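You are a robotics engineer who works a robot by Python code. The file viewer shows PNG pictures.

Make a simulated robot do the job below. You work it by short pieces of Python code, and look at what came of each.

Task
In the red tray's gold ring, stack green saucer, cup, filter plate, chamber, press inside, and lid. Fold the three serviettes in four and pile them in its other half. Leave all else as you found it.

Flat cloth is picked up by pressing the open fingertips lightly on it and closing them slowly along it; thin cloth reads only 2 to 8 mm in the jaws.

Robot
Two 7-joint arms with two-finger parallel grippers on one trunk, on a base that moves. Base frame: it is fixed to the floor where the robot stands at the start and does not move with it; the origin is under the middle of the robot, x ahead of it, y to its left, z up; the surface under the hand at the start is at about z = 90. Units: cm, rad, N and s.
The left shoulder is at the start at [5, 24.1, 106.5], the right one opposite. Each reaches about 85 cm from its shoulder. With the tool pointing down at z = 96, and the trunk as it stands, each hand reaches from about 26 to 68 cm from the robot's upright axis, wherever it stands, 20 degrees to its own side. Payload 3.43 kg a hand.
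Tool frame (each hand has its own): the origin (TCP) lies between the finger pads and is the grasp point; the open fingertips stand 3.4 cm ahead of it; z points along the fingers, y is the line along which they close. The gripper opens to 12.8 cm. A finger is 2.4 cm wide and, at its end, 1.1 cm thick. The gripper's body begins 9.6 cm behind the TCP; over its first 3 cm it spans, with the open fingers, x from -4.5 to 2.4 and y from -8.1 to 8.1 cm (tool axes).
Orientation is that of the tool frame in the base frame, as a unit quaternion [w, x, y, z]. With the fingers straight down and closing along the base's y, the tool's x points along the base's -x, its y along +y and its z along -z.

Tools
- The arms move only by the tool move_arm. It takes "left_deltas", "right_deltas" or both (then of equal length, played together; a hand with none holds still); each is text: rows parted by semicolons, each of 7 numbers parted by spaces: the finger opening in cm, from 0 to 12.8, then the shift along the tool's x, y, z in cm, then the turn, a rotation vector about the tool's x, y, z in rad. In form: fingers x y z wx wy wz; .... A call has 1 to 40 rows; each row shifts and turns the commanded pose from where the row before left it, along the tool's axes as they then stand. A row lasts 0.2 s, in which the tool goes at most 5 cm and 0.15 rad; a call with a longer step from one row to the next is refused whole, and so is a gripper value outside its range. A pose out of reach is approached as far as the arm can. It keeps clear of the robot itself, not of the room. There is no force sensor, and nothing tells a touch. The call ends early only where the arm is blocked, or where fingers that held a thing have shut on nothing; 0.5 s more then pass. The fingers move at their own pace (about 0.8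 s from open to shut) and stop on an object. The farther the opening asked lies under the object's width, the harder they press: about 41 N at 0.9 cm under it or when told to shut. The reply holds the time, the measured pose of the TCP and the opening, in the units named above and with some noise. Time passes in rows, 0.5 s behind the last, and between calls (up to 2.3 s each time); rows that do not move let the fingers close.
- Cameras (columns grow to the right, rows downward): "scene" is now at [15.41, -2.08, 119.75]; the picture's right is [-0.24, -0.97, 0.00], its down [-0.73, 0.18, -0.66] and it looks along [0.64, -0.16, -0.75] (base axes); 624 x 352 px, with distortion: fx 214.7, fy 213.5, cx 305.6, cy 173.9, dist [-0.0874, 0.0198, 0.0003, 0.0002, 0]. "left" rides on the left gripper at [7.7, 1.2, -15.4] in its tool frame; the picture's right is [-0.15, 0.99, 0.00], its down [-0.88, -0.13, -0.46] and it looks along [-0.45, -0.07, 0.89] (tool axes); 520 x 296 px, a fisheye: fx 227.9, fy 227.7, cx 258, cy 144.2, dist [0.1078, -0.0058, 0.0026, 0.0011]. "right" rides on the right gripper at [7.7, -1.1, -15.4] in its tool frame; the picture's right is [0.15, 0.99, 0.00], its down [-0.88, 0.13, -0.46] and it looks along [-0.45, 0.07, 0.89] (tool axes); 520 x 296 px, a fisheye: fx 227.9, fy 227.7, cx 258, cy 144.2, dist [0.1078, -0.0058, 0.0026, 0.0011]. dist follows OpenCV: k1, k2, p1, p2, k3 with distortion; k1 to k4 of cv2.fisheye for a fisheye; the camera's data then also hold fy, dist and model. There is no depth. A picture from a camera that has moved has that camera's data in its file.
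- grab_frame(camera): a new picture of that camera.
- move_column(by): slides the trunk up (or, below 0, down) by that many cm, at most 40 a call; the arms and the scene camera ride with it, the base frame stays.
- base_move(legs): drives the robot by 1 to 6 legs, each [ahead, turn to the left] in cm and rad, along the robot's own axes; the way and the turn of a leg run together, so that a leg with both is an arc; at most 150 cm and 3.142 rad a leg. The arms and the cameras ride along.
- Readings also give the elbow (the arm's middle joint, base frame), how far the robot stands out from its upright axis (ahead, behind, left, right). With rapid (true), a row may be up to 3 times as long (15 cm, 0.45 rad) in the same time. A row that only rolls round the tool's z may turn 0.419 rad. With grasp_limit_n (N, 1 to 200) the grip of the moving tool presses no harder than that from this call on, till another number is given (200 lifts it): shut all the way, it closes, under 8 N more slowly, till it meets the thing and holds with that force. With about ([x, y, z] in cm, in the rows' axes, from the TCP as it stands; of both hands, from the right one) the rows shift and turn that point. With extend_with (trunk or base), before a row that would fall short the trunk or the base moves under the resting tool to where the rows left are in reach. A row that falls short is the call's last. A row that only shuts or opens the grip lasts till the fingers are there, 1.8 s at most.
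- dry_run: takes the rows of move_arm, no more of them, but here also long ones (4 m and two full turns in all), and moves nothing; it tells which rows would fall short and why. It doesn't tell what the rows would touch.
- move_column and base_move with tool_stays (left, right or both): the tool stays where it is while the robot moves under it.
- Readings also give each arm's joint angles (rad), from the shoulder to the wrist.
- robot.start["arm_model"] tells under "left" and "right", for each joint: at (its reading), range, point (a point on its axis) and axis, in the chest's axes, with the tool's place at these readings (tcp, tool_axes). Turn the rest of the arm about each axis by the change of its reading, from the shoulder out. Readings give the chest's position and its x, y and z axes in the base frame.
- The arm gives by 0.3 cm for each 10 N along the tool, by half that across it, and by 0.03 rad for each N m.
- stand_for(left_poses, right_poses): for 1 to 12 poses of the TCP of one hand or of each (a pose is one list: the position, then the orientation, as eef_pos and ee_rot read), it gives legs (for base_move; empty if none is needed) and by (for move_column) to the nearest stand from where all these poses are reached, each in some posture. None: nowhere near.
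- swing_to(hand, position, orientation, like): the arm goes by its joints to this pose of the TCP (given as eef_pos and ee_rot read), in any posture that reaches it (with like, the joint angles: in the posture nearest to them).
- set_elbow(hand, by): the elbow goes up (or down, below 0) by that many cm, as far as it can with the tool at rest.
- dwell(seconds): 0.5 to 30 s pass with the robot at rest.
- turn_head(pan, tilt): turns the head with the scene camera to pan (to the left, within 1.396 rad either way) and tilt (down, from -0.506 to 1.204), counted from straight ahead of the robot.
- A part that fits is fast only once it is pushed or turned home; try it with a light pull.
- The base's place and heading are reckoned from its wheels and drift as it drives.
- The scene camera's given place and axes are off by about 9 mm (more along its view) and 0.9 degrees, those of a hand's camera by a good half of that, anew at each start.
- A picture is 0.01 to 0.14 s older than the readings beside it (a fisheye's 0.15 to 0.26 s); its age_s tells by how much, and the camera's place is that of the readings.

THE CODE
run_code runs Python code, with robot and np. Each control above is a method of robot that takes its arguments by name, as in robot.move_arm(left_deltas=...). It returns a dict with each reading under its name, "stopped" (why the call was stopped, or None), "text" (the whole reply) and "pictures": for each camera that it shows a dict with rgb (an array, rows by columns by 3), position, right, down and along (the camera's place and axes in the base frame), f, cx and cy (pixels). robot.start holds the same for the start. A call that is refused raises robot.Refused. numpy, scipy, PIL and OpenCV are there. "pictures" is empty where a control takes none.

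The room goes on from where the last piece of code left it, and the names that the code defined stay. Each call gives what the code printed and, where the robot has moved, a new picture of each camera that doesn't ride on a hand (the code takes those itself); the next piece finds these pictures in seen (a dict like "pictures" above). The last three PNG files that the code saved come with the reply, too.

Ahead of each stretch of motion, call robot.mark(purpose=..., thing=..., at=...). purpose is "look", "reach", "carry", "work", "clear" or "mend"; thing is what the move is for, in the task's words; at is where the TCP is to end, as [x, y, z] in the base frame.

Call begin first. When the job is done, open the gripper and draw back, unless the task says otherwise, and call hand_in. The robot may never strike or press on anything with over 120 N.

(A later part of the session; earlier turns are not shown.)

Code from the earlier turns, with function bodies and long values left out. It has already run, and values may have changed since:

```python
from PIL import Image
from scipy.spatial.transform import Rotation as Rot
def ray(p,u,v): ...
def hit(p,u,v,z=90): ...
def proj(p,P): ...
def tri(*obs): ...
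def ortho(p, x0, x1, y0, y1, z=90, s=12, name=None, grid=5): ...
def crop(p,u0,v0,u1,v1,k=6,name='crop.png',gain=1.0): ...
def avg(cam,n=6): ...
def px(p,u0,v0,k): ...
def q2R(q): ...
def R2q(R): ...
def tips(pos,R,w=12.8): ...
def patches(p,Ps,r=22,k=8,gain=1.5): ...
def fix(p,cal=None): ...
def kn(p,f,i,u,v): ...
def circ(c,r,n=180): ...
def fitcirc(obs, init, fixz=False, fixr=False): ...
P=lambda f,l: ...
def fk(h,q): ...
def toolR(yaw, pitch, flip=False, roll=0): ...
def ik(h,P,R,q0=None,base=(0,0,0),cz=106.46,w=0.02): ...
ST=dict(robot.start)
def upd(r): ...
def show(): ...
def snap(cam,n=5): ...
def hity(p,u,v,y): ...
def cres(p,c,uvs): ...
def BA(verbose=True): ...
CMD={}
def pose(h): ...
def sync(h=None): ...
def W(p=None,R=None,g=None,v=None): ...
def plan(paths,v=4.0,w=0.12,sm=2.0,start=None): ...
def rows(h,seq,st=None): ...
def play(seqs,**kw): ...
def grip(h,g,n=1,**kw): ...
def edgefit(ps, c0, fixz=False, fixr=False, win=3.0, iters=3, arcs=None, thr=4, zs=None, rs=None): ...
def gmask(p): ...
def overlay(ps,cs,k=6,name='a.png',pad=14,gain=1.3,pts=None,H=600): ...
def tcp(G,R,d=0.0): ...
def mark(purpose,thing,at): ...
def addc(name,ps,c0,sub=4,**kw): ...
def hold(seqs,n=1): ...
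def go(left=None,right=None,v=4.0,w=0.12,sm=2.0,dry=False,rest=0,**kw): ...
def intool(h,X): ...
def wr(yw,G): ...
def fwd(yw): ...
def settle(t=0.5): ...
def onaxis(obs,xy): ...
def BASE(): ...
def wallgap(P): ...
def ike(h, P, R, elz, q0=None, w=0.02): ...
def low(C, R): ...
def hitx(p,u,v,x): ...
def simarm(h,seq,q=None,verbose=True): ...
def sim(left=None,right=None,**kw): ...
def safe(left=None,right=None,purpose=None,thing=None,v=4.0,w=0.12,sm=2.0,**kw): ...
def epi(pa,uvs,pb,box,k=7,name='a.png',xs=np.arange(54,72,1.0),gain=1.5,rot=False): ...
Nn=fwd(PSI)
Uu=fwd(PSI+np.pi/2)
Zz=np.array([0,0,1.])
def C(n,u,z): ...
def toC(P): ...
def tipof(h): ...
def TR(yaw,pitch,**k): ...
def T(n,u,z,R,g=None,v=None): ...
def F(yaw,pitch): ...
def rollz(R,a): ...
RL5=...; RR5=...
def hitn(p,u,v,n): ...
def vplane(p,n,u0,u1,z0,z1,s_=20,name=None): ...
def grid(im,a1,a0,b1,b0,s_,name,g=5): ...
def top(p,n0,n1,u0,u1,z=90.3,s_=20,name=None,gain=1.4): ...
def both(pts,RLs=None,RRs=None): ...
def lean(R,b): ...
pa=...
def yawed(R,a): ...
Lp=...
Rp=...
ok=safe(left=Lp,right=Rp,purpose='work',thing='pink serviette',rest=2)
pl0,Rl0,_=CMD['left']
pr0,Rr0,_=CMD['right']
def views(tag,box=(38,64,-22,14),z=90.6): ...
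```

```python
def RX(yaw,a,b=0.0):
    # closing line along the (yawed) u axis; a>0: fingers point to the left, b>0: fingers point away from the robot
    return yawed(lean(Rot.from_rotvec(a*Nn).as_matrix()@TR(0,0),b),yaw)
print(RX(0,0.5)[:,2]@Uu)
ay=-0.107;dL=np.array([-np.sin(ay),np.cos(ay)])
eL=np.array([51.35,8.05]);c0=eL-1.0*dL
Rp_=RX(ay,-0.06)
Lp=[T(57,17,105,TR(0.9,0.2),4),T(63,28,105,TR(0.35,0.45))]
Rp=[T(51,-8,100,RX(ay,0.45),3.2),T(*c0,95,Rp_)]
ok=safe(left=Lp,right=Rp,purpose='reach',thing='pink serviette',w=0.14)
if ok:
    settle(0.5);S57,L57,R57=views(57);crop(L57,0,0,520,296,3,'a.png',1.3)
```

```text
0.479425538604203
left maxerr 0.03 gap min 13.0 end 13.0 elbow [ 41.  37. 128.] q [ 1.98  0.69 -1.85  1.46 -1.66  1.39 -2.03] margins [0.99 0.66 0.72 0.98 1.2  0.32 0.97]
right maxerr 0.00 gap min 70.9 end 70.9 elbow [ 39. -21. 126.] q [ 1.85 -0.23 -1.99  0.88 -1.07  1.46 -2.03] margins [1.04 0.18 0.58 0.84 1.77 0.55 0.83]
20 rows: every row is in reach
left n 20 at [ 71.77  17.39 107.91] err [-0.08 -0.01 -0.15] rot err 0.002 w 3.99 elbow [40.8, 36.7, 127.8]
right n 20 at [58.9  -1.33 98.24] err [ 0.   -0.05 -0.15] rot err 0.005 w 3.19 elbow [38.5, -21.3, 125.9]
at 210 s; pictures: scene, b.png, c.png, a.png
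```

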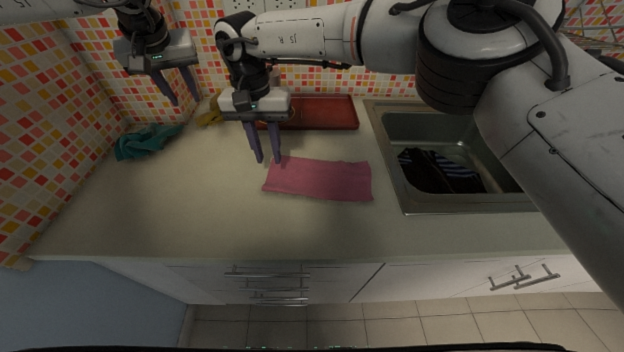

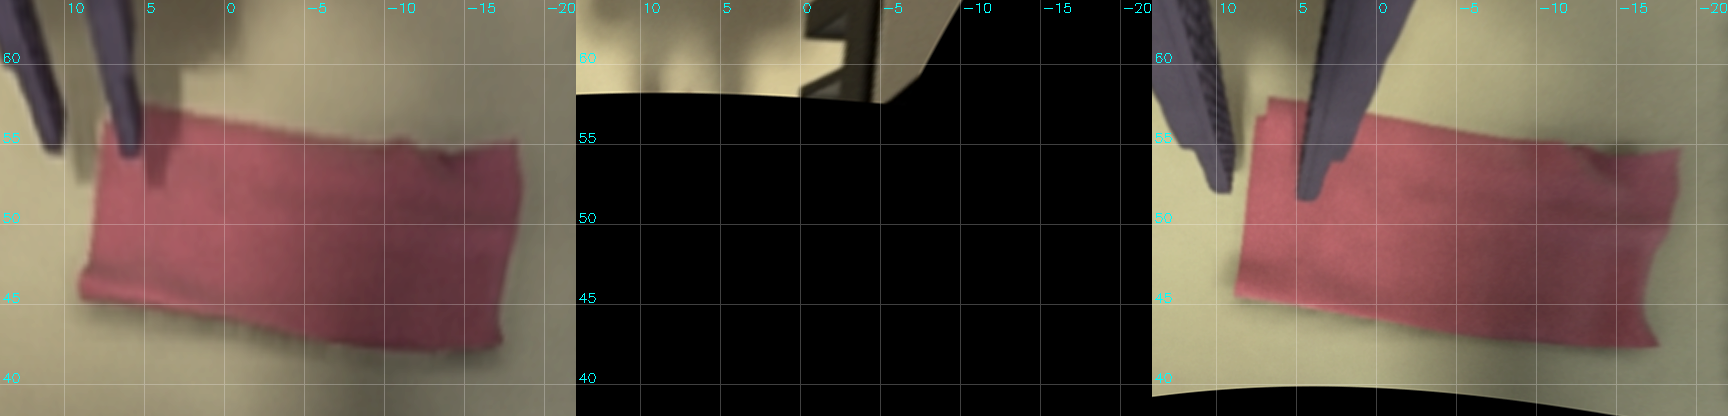

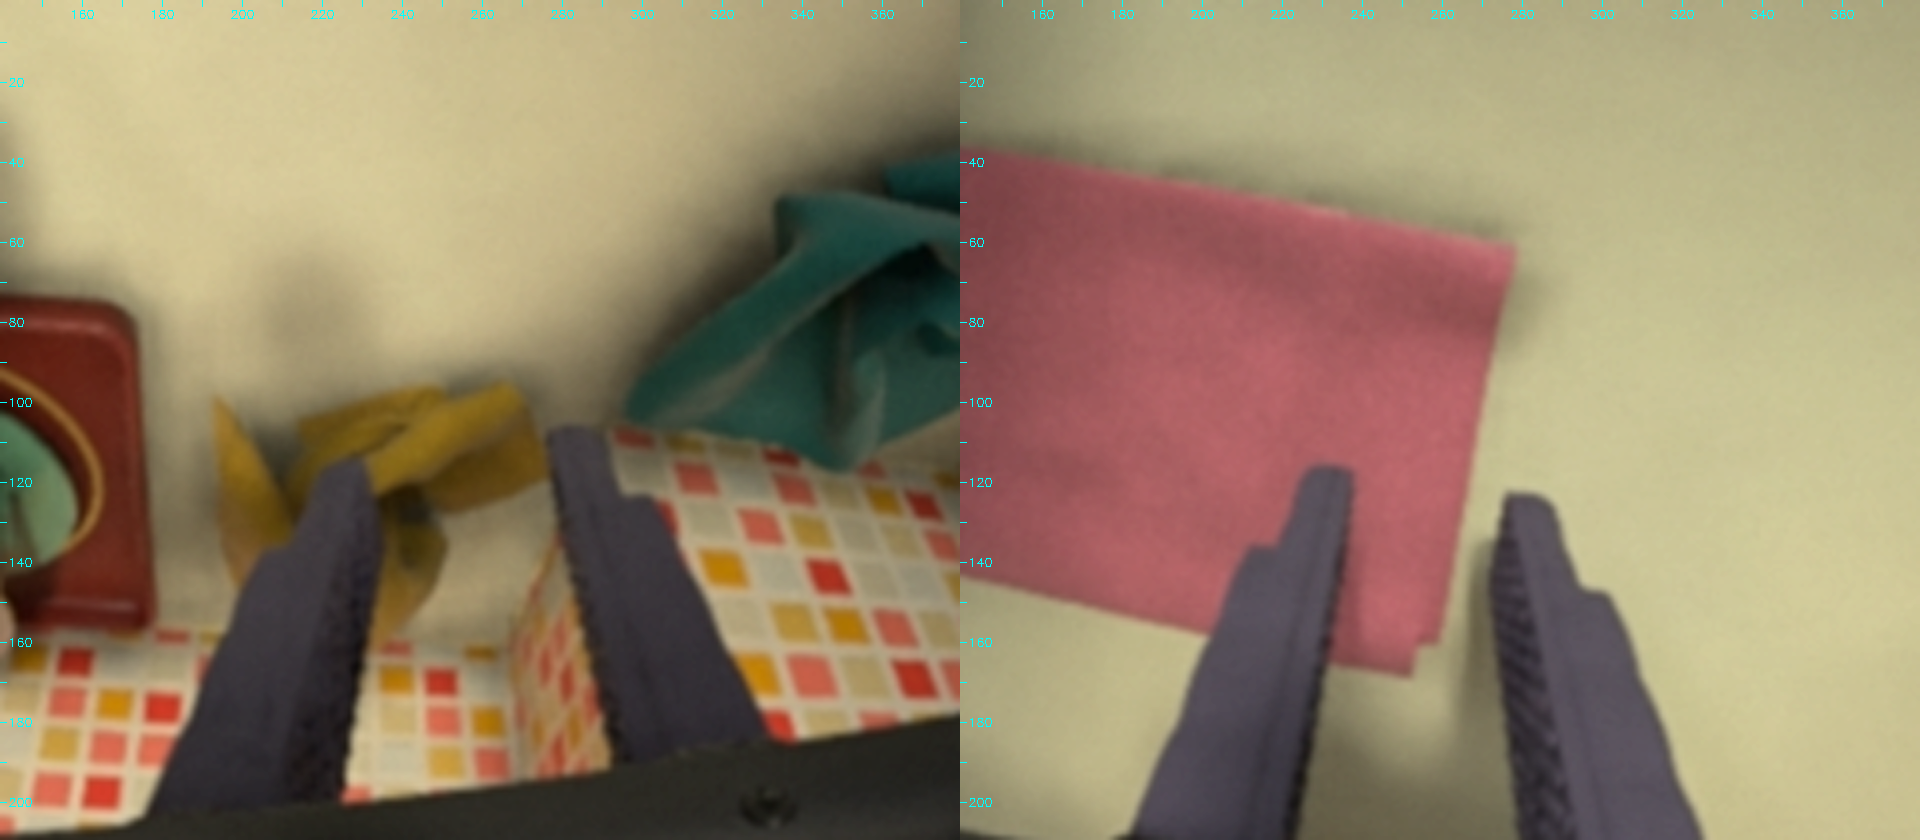

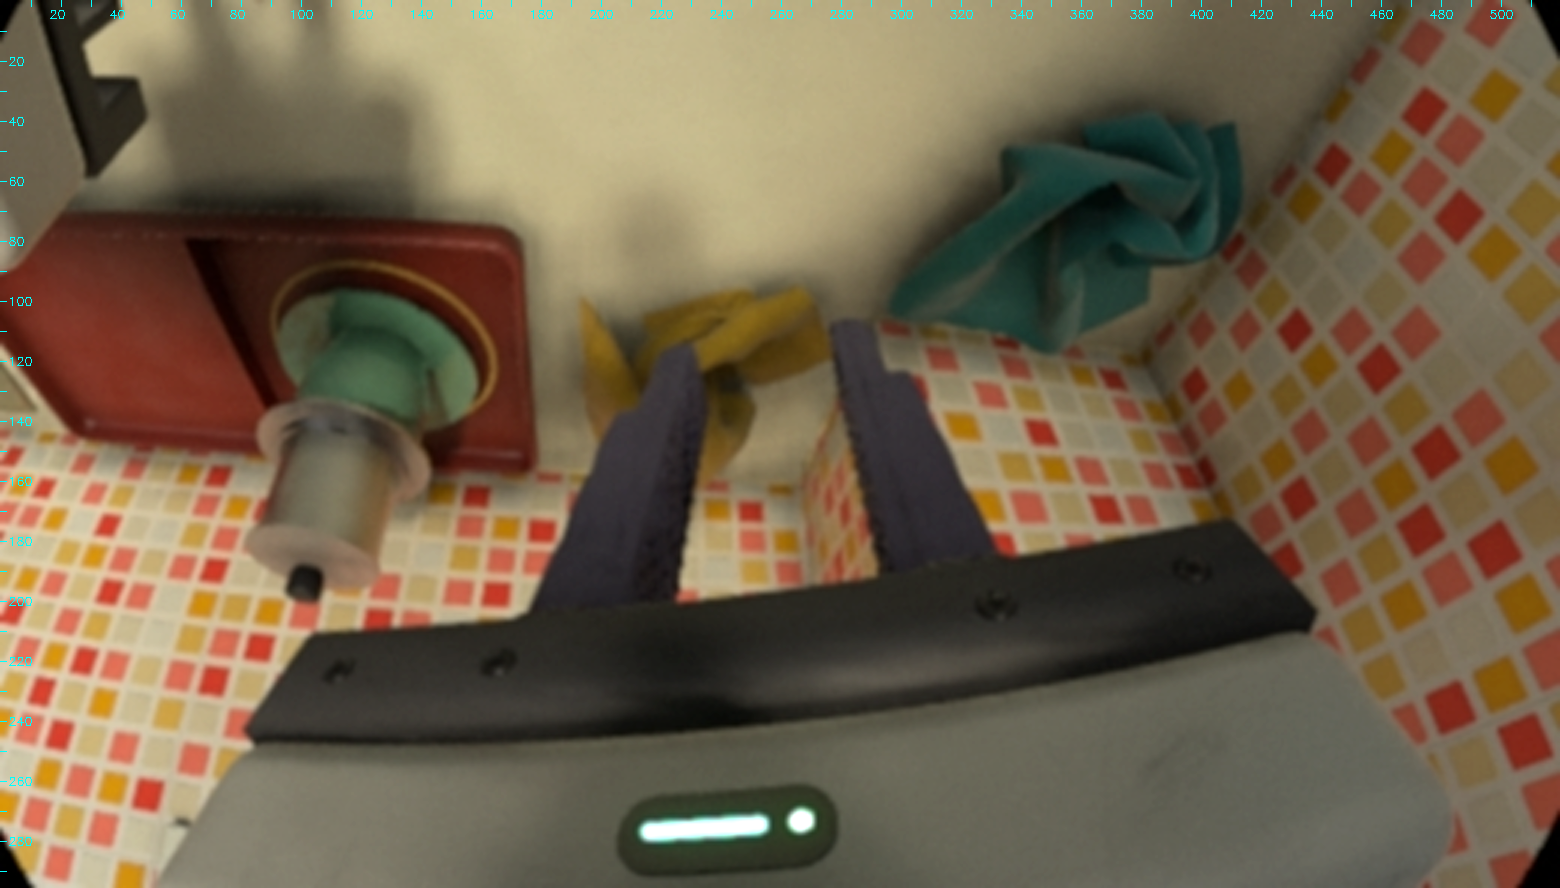

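```python
def pinch(h,g0,inward,steps=4,force=7):
    # close slowly while the hand follows, so that the finger on the cloth stays where it is
    p,R,_=CMD[h];seq=[];gs=list(np.linspace(g0,0.9,steps+1)[1:])+[0]
    sh=[0]+[(g0-g)/2 for g in gs[:-1]]
    for g,s_ in zip(gs,sh): seq.append((p+inward*s_,R,g))
    seq+= [(p+inward*(g0-0.5)/2,R,0)]*3
    return play({h:seq},grasp_limit_n=force)
mark('reach','pink serviette',tcp(C(*c0,90.2),Rp_))
go(right=[T(*c0,91.5,Rp_,None,2),T(*c0,90.2,Rp_,None,0.6)],rest=1)
R58a=snap('right')
inw=-(dL[0]*Nn+dL[1]*Uu)
pinch('right',3.2,inw)
R58=snap('right');S58=snap('scene')
Image.fromarray(np.hstack([crop(p,170,20,340,220,5,None,1.4) for p in (R58a,R58)])).save('a.png');crop(S58,230,130,390,220,8,'b.png',1.4);
```

```text
right n 7 at [58.94 -1.26 93.54] err [ 0.04  0.02 -0.05] rot err 0.005 w 3.19 elbow [39.1, -21.2, 123.5]
right n 8 at [58.59 -2.57 93.74] err [0.02 0.02 0.15] rot err 0.004 w 0.65 elbow [39.1, -22.7, 124.1]
at 214 s; pictures: scene, a.png, b.png
```

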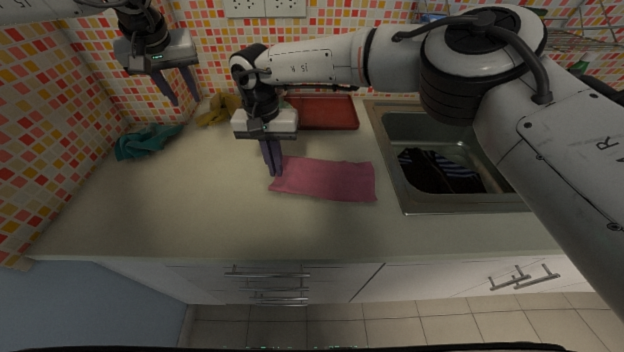

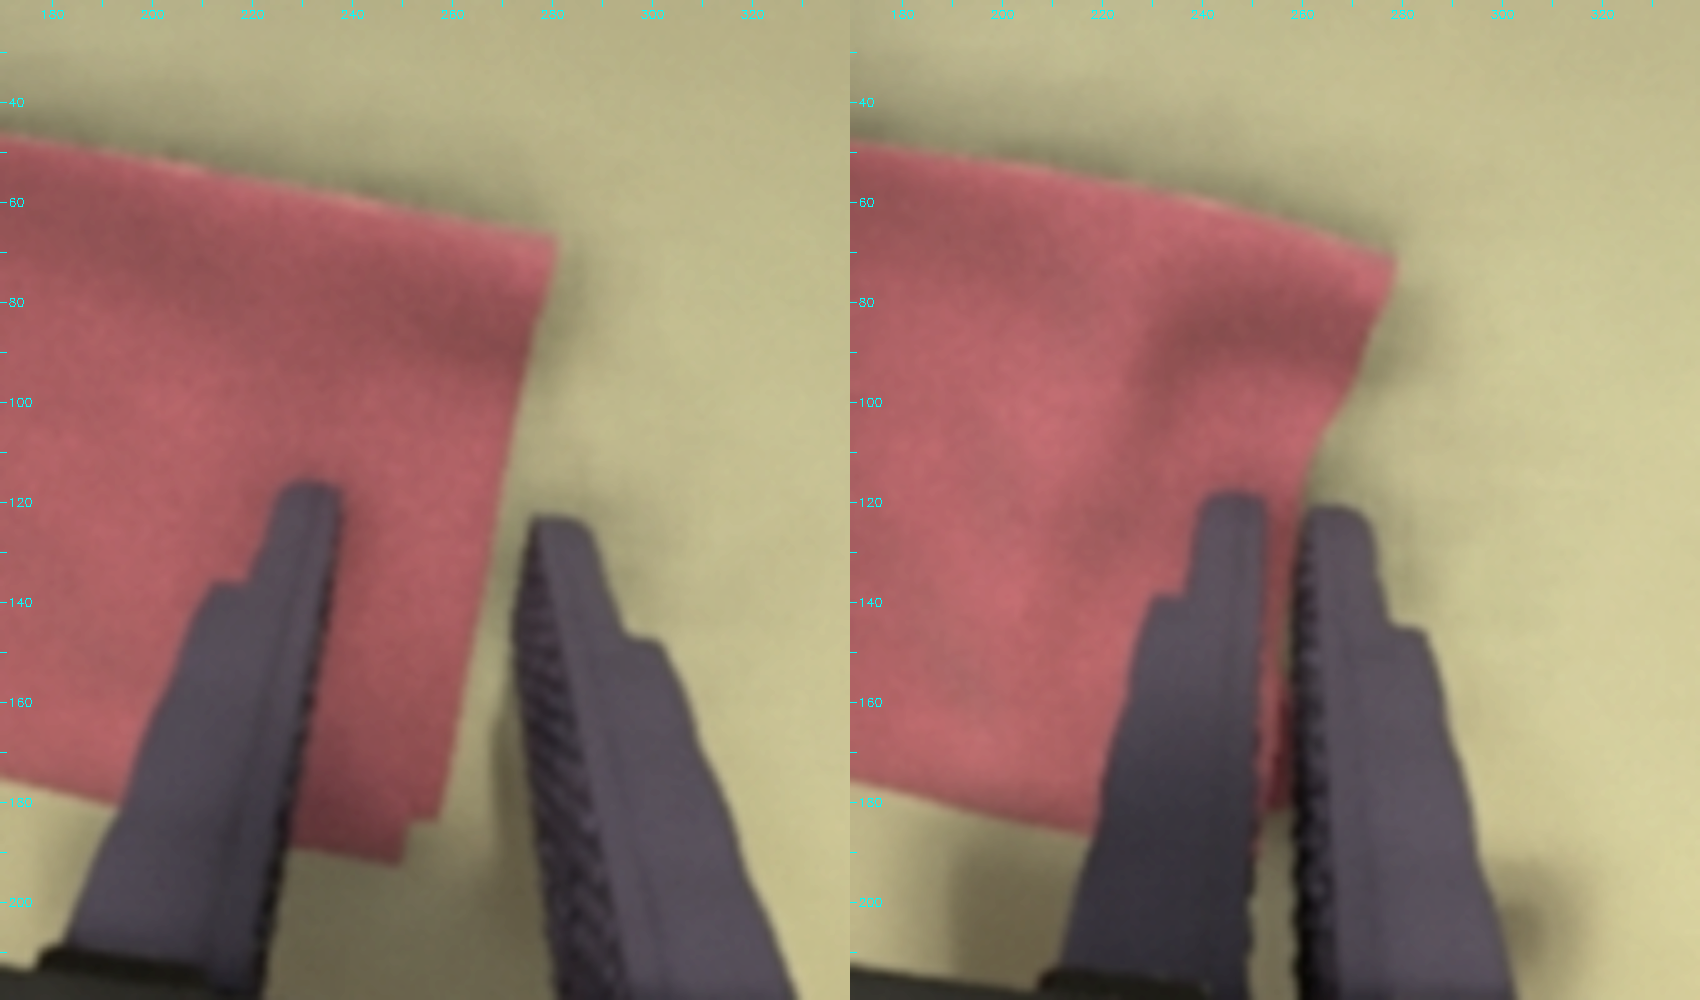

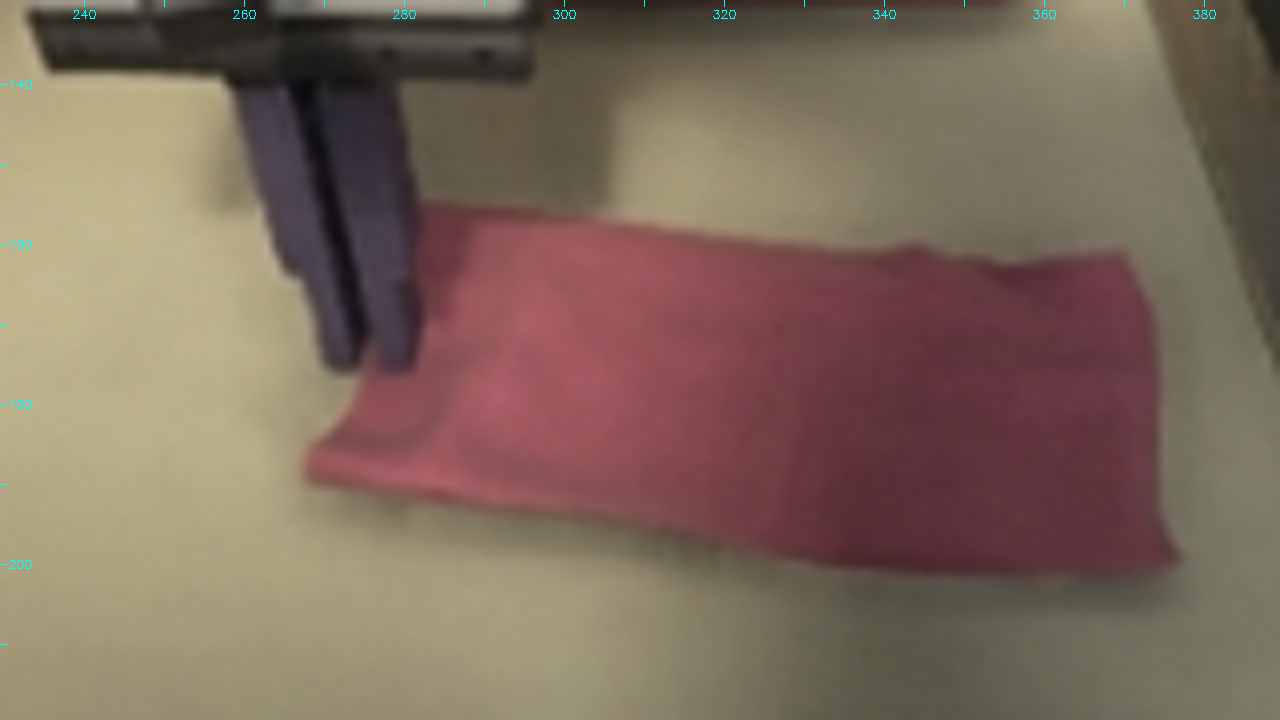

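```python
settle(0.5);print(ST['right_width'],toC(tipof('right')))
R59=snap('right',8);crop(R59,200,60,320,200,8,'a.png',1.6);
```

```text
0.65 [51.10523626  5.7206641  90.3462908 ]
at 214 s; pictures: scene, a.png
```

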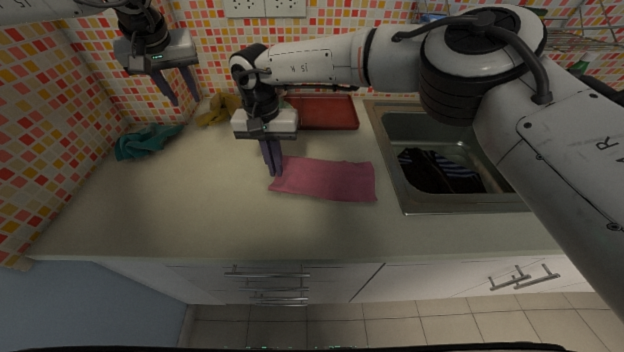

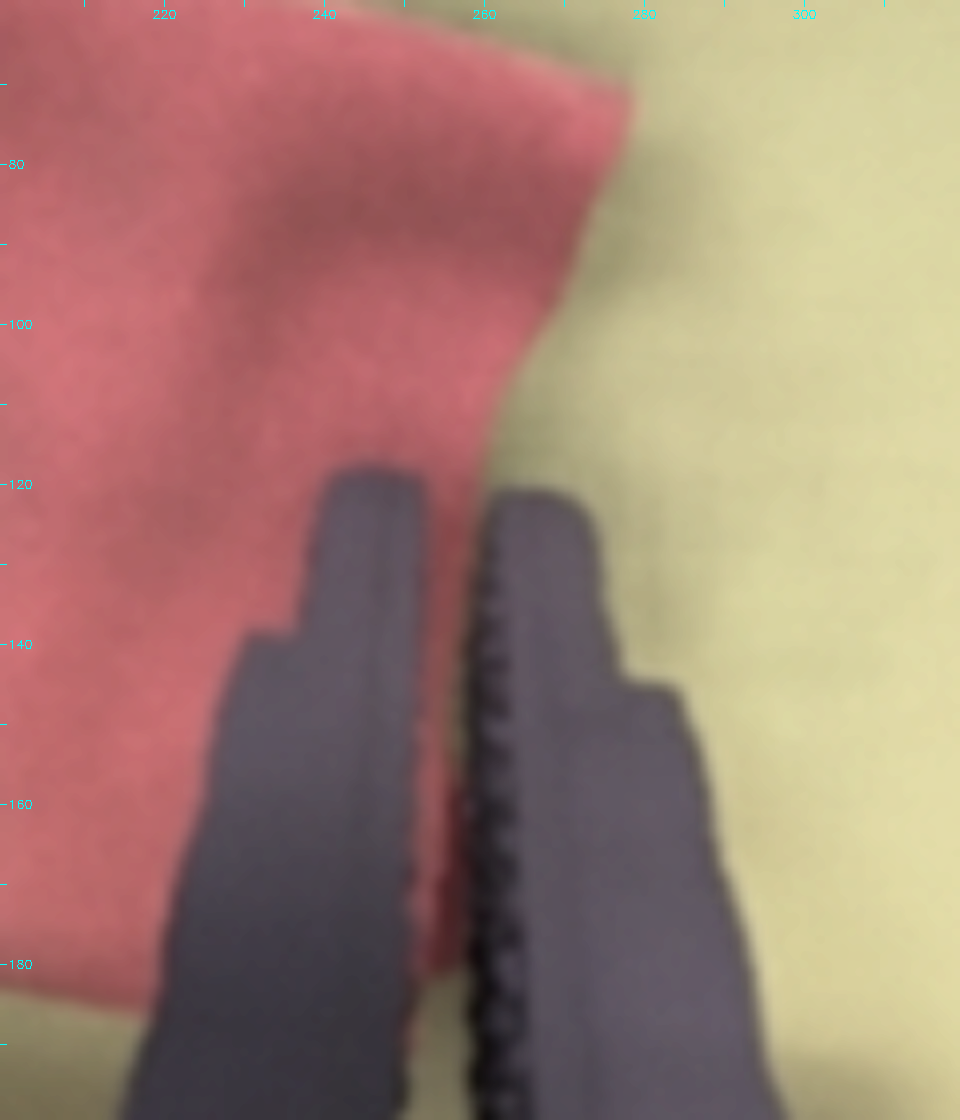

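```python
c1=toC(tipof('right'))[:2]
mark('work','pink serviette',tcp(C(*(c1-0.8*dL),93.3),Rp_))
go(right=[T(*(c1-0.8*dL),93.3,Rp_,None,1.0)],rest=2,grasp_limit_n=15)
R60=snap('right');S60=snap('scene')
crop(R60,150,20,340,220,5,'a.png',1.4);crop(S60,230,130,390,220,8,'b.png',1.4);
```

```text
right n 8 at [58.38 -3.35 96.58] err [-0.01  0.01 -0.11] rot err 0.004 w 0.23 elbow [38.9, -23.8, 125.9]
at 216 s; pictures: scene, a.png, b.png
```

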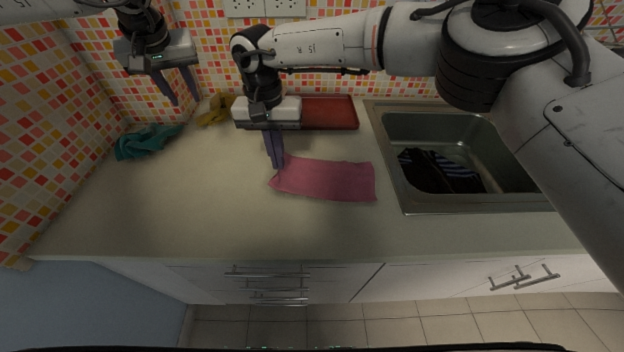

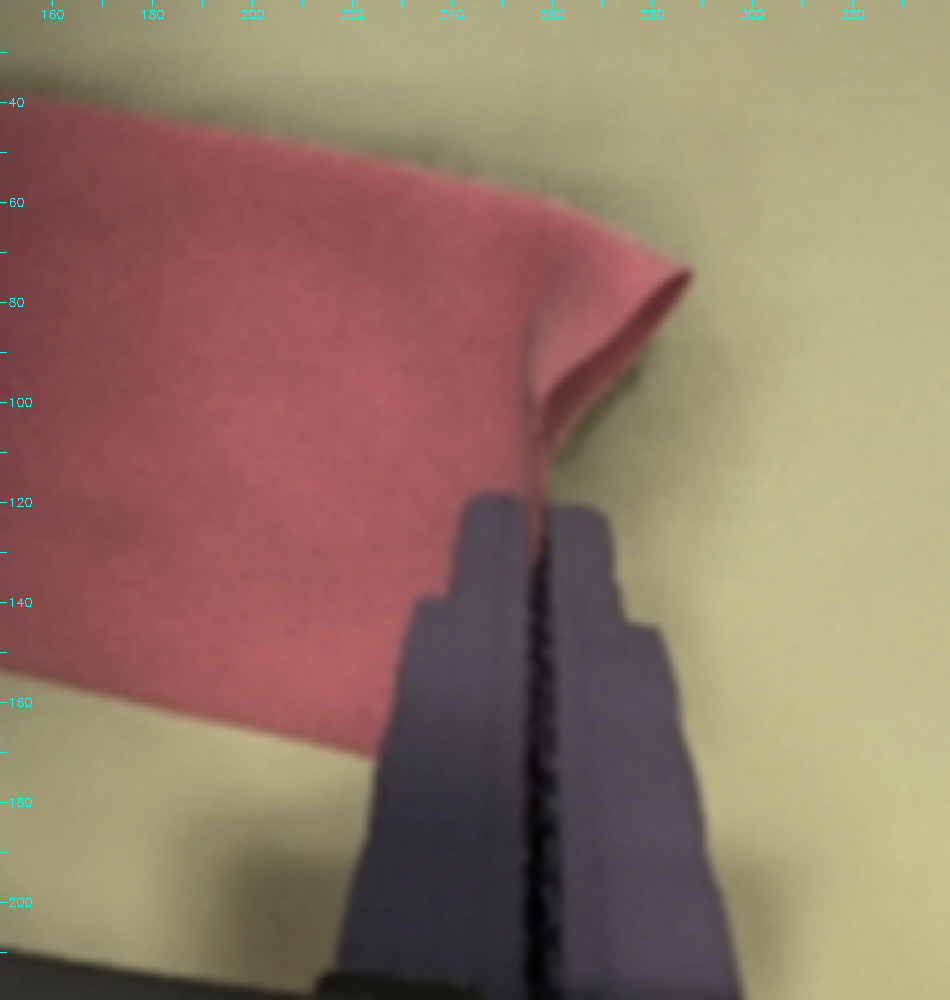

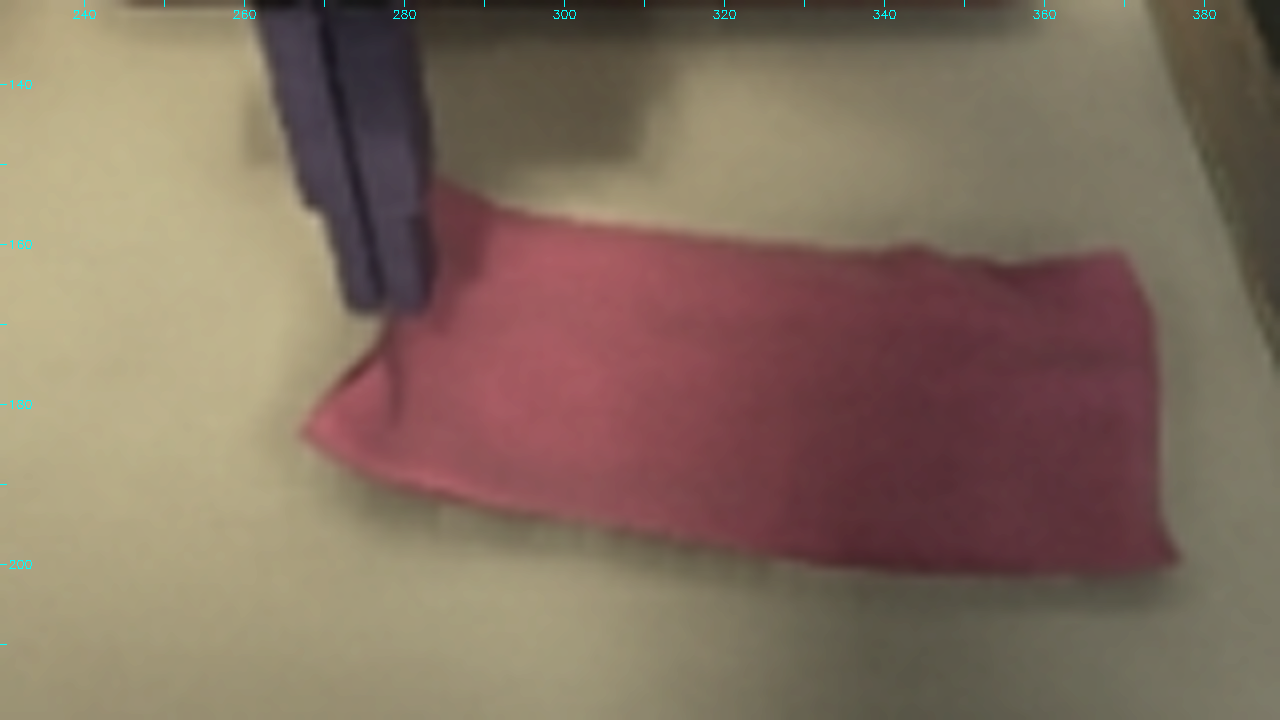

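```python
import inspect
print(toC(tipof('right')), toC(tipof('left')))
S,L,R=views('n1',box=(30,70,-25,20))
```

```text
[51.00670639  4.93637342 93.18582874] [ 62.89034664  28.0194146  104.87623633]
at 216 s; pictures: a.png, b.png, c.png
```

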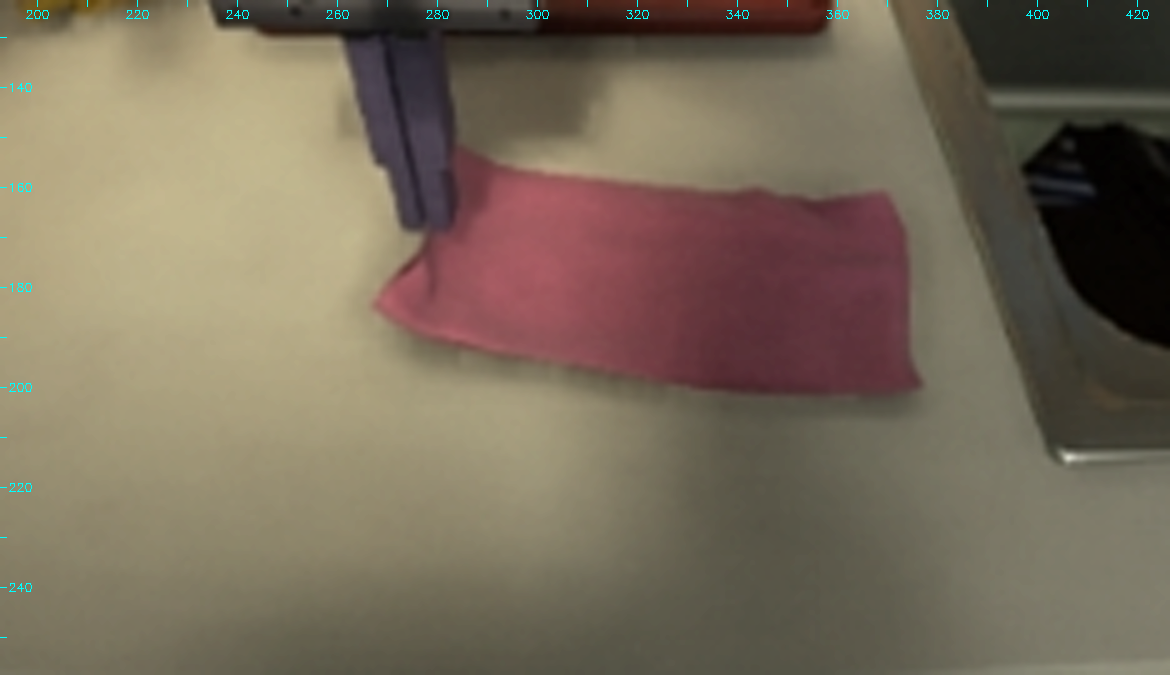

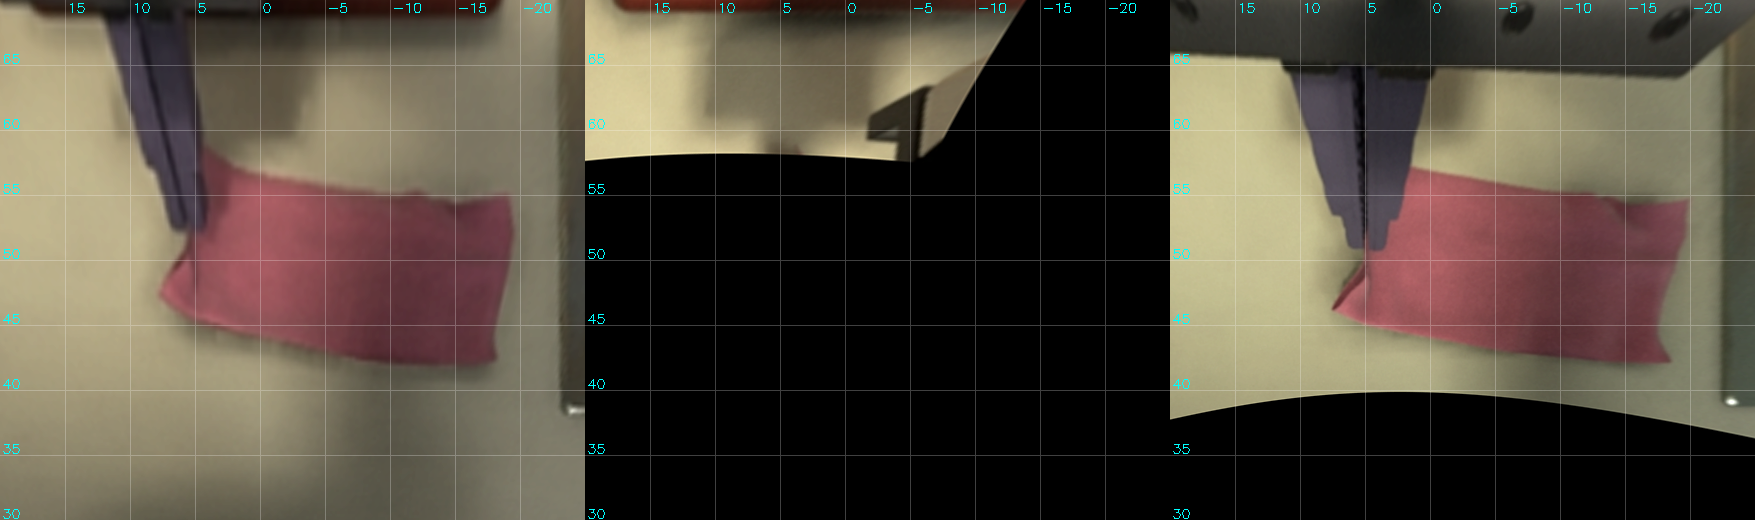

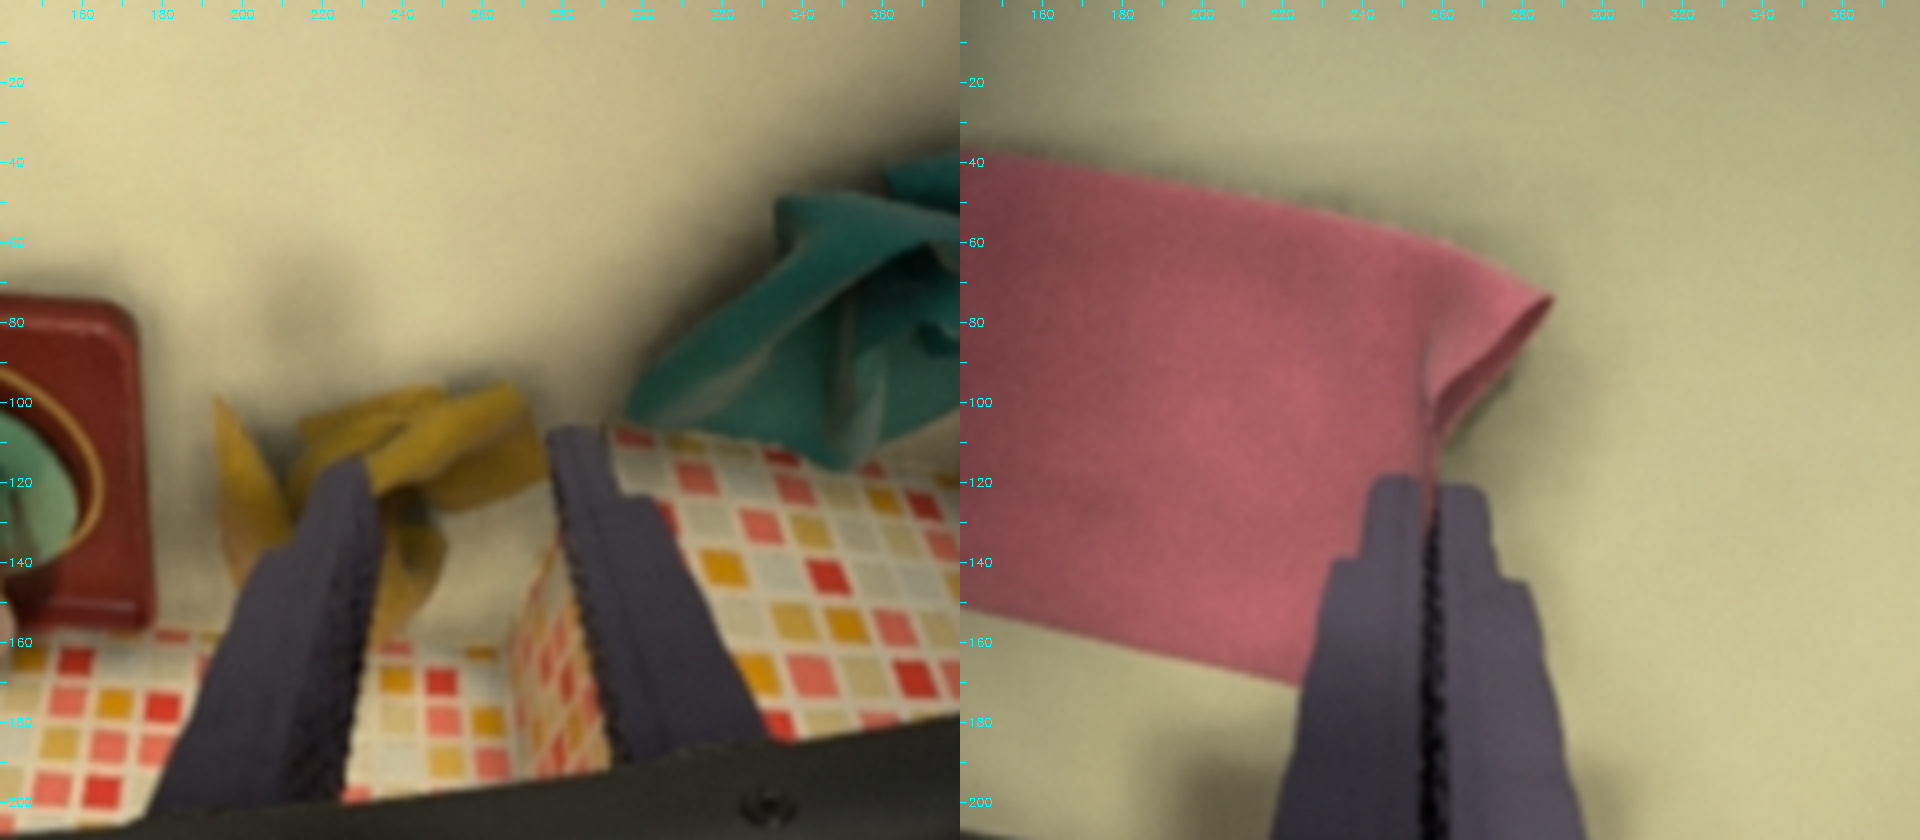

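```python
def nat(u): return 51.0+(u-4.9)*0.107/0.994
path=[T(nat(2.0),2.0,97.0,RX(ay,0.05)),T(nat(-4.5),-4.5,99.3,RX(ay,0.25)),T(nat(-11.5),-11.5,97.0,RX(ay,0.48)),T(nat(-16.6),-16.6,92.3,RX(ay,0.6))]
ok=safe(right=path,purpose='work',thing='pink serviette',v=2.5,rest=1)
print(ok,ST.get('right_gripper') if isinstance(ST,dict) else None)
S,L,R=views('n2',box=(34,64,-25,10))
```

```text
right maxerr 0.01 gap min 74.1 end 104.6 elbow [ 24. -53. 121.] q [ 1.72  1.   -1.9   1.72 -1.02  0.97 -2.54] margins [1.   0.28 0.57 0.79 1.76 0.62 0.46]
14 rows: every row is in reach
right n 15 at [ 52.63 -26.47  95.06] err [-0.06 -0.03 -0.05] rot err 0.005 w 0.23 elbow [23.6, -53.4, 120.6]
True None
at 220 s; pictures: scene, a.png, b.png, c.png
```

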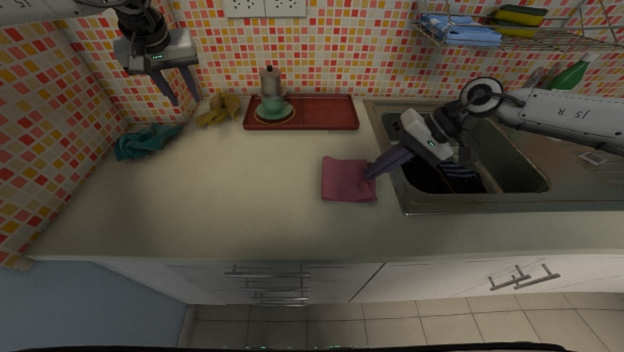

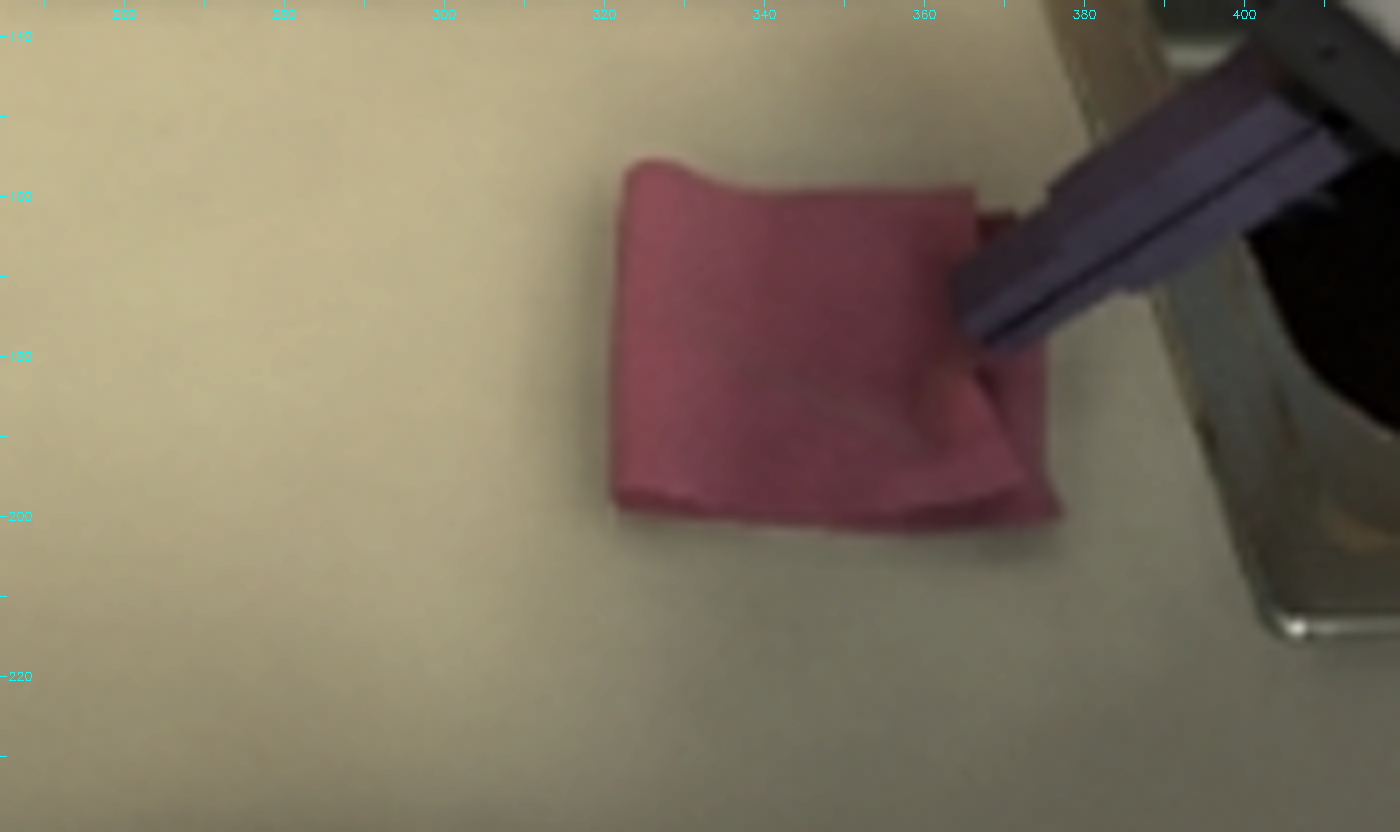

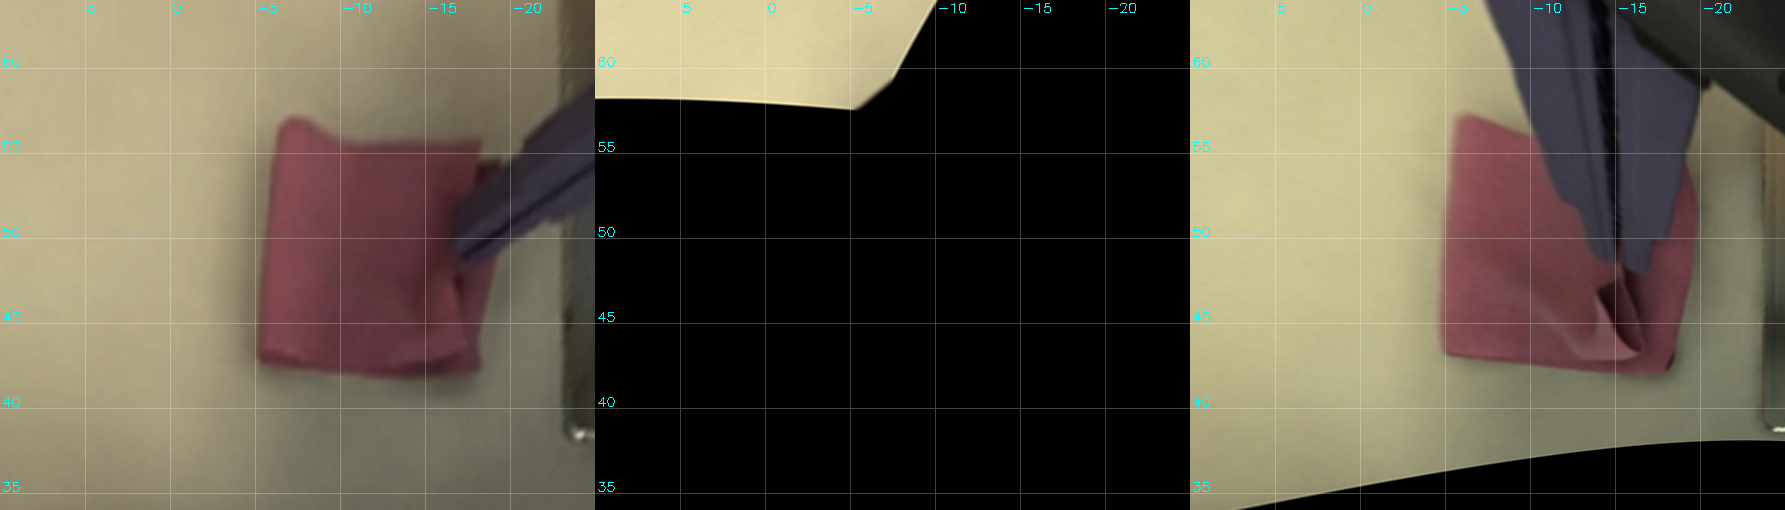

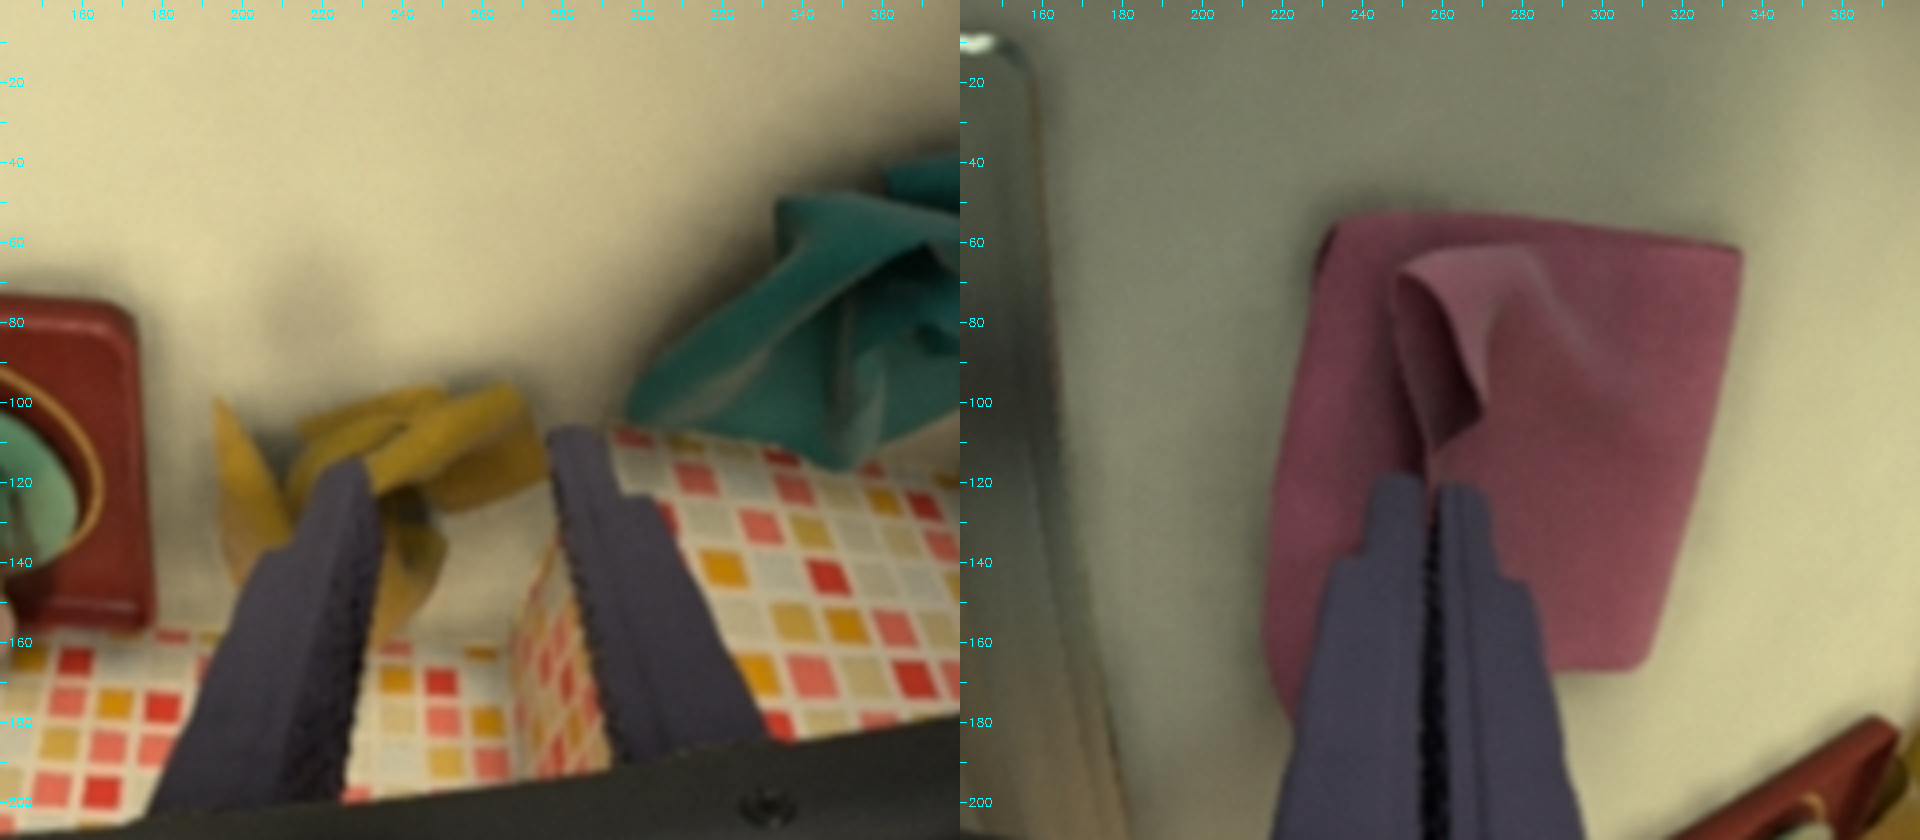

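```python
R6=RX(ay,0.6)
p1=T(nat(-17.7)-0.2,-17.7,92.0,R6,0)
ok=safe(right=[p1],purpose='work',thing='pink serviette',v=0.8)
p_=CMD['right'][0]
mark('clear','pink serviette',tcp(C(49.0,-13.0,98.5),RX(ay,0.2)))
grip('right',1.8,n=2)
path=[W(p_-R6[:,2]*2.0-dLw*1.0 if 'dLw' in globals() else p_-R6[:,2]*2.0-Uu*1.0,R6,1.8,1.5),T(48.5,-18.5,97.0,RX(ay,0.45),3.0),T(49.0,-13.0,98.5,RX(ay,0.2),4.5)]
ok=safe(right=path,v=2.5,rest=2)
S,L,R=views('n3',box=(36,62,-24,2))
```

```text
right maxerr 0.00 gap min 104.7 end 105.1 elbow [ 23. -54. 120.] q [ 1.71  1.03 -1.89  1.72 -1.02  0.98 -2.56] margins [1.25 1.4  0.67 0.79 1.84 1.03 0.44]
4 rows: every row is in reach
right n 4 at [ 52.23 -27.43  94.75] err [-0.    0.06 -0.06] rot err 0.005 w 0.23 elbow [22.9, -53.8, 120.4]
right n 2 at [ 52.24 -27.42  94.75] err [ 0.01  0.07 -0.06] rot err 0.005 w 1.82 elbow [22.9, -53.8, 120.4]
right maxerr 0.03 gap min 96.7 end 96.7 elbow [ 30. -46. 128.] q [ 1.97  0.64 -1.92  1.65 -1.16  1.28 -2.12] margins [1.   1.04 0.65 0.79 1.71 0.73 0.42]
9 rows: every row is in reach
right n 11 at [ 53.78 -21.7  101.77] err [-0.    0.01 -0.06] rot err 0.004 w 4.52 elbow [30.4, -46.2, 128.4]
at 224 s; pictures: scene, a.png, b.png, c.png
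```

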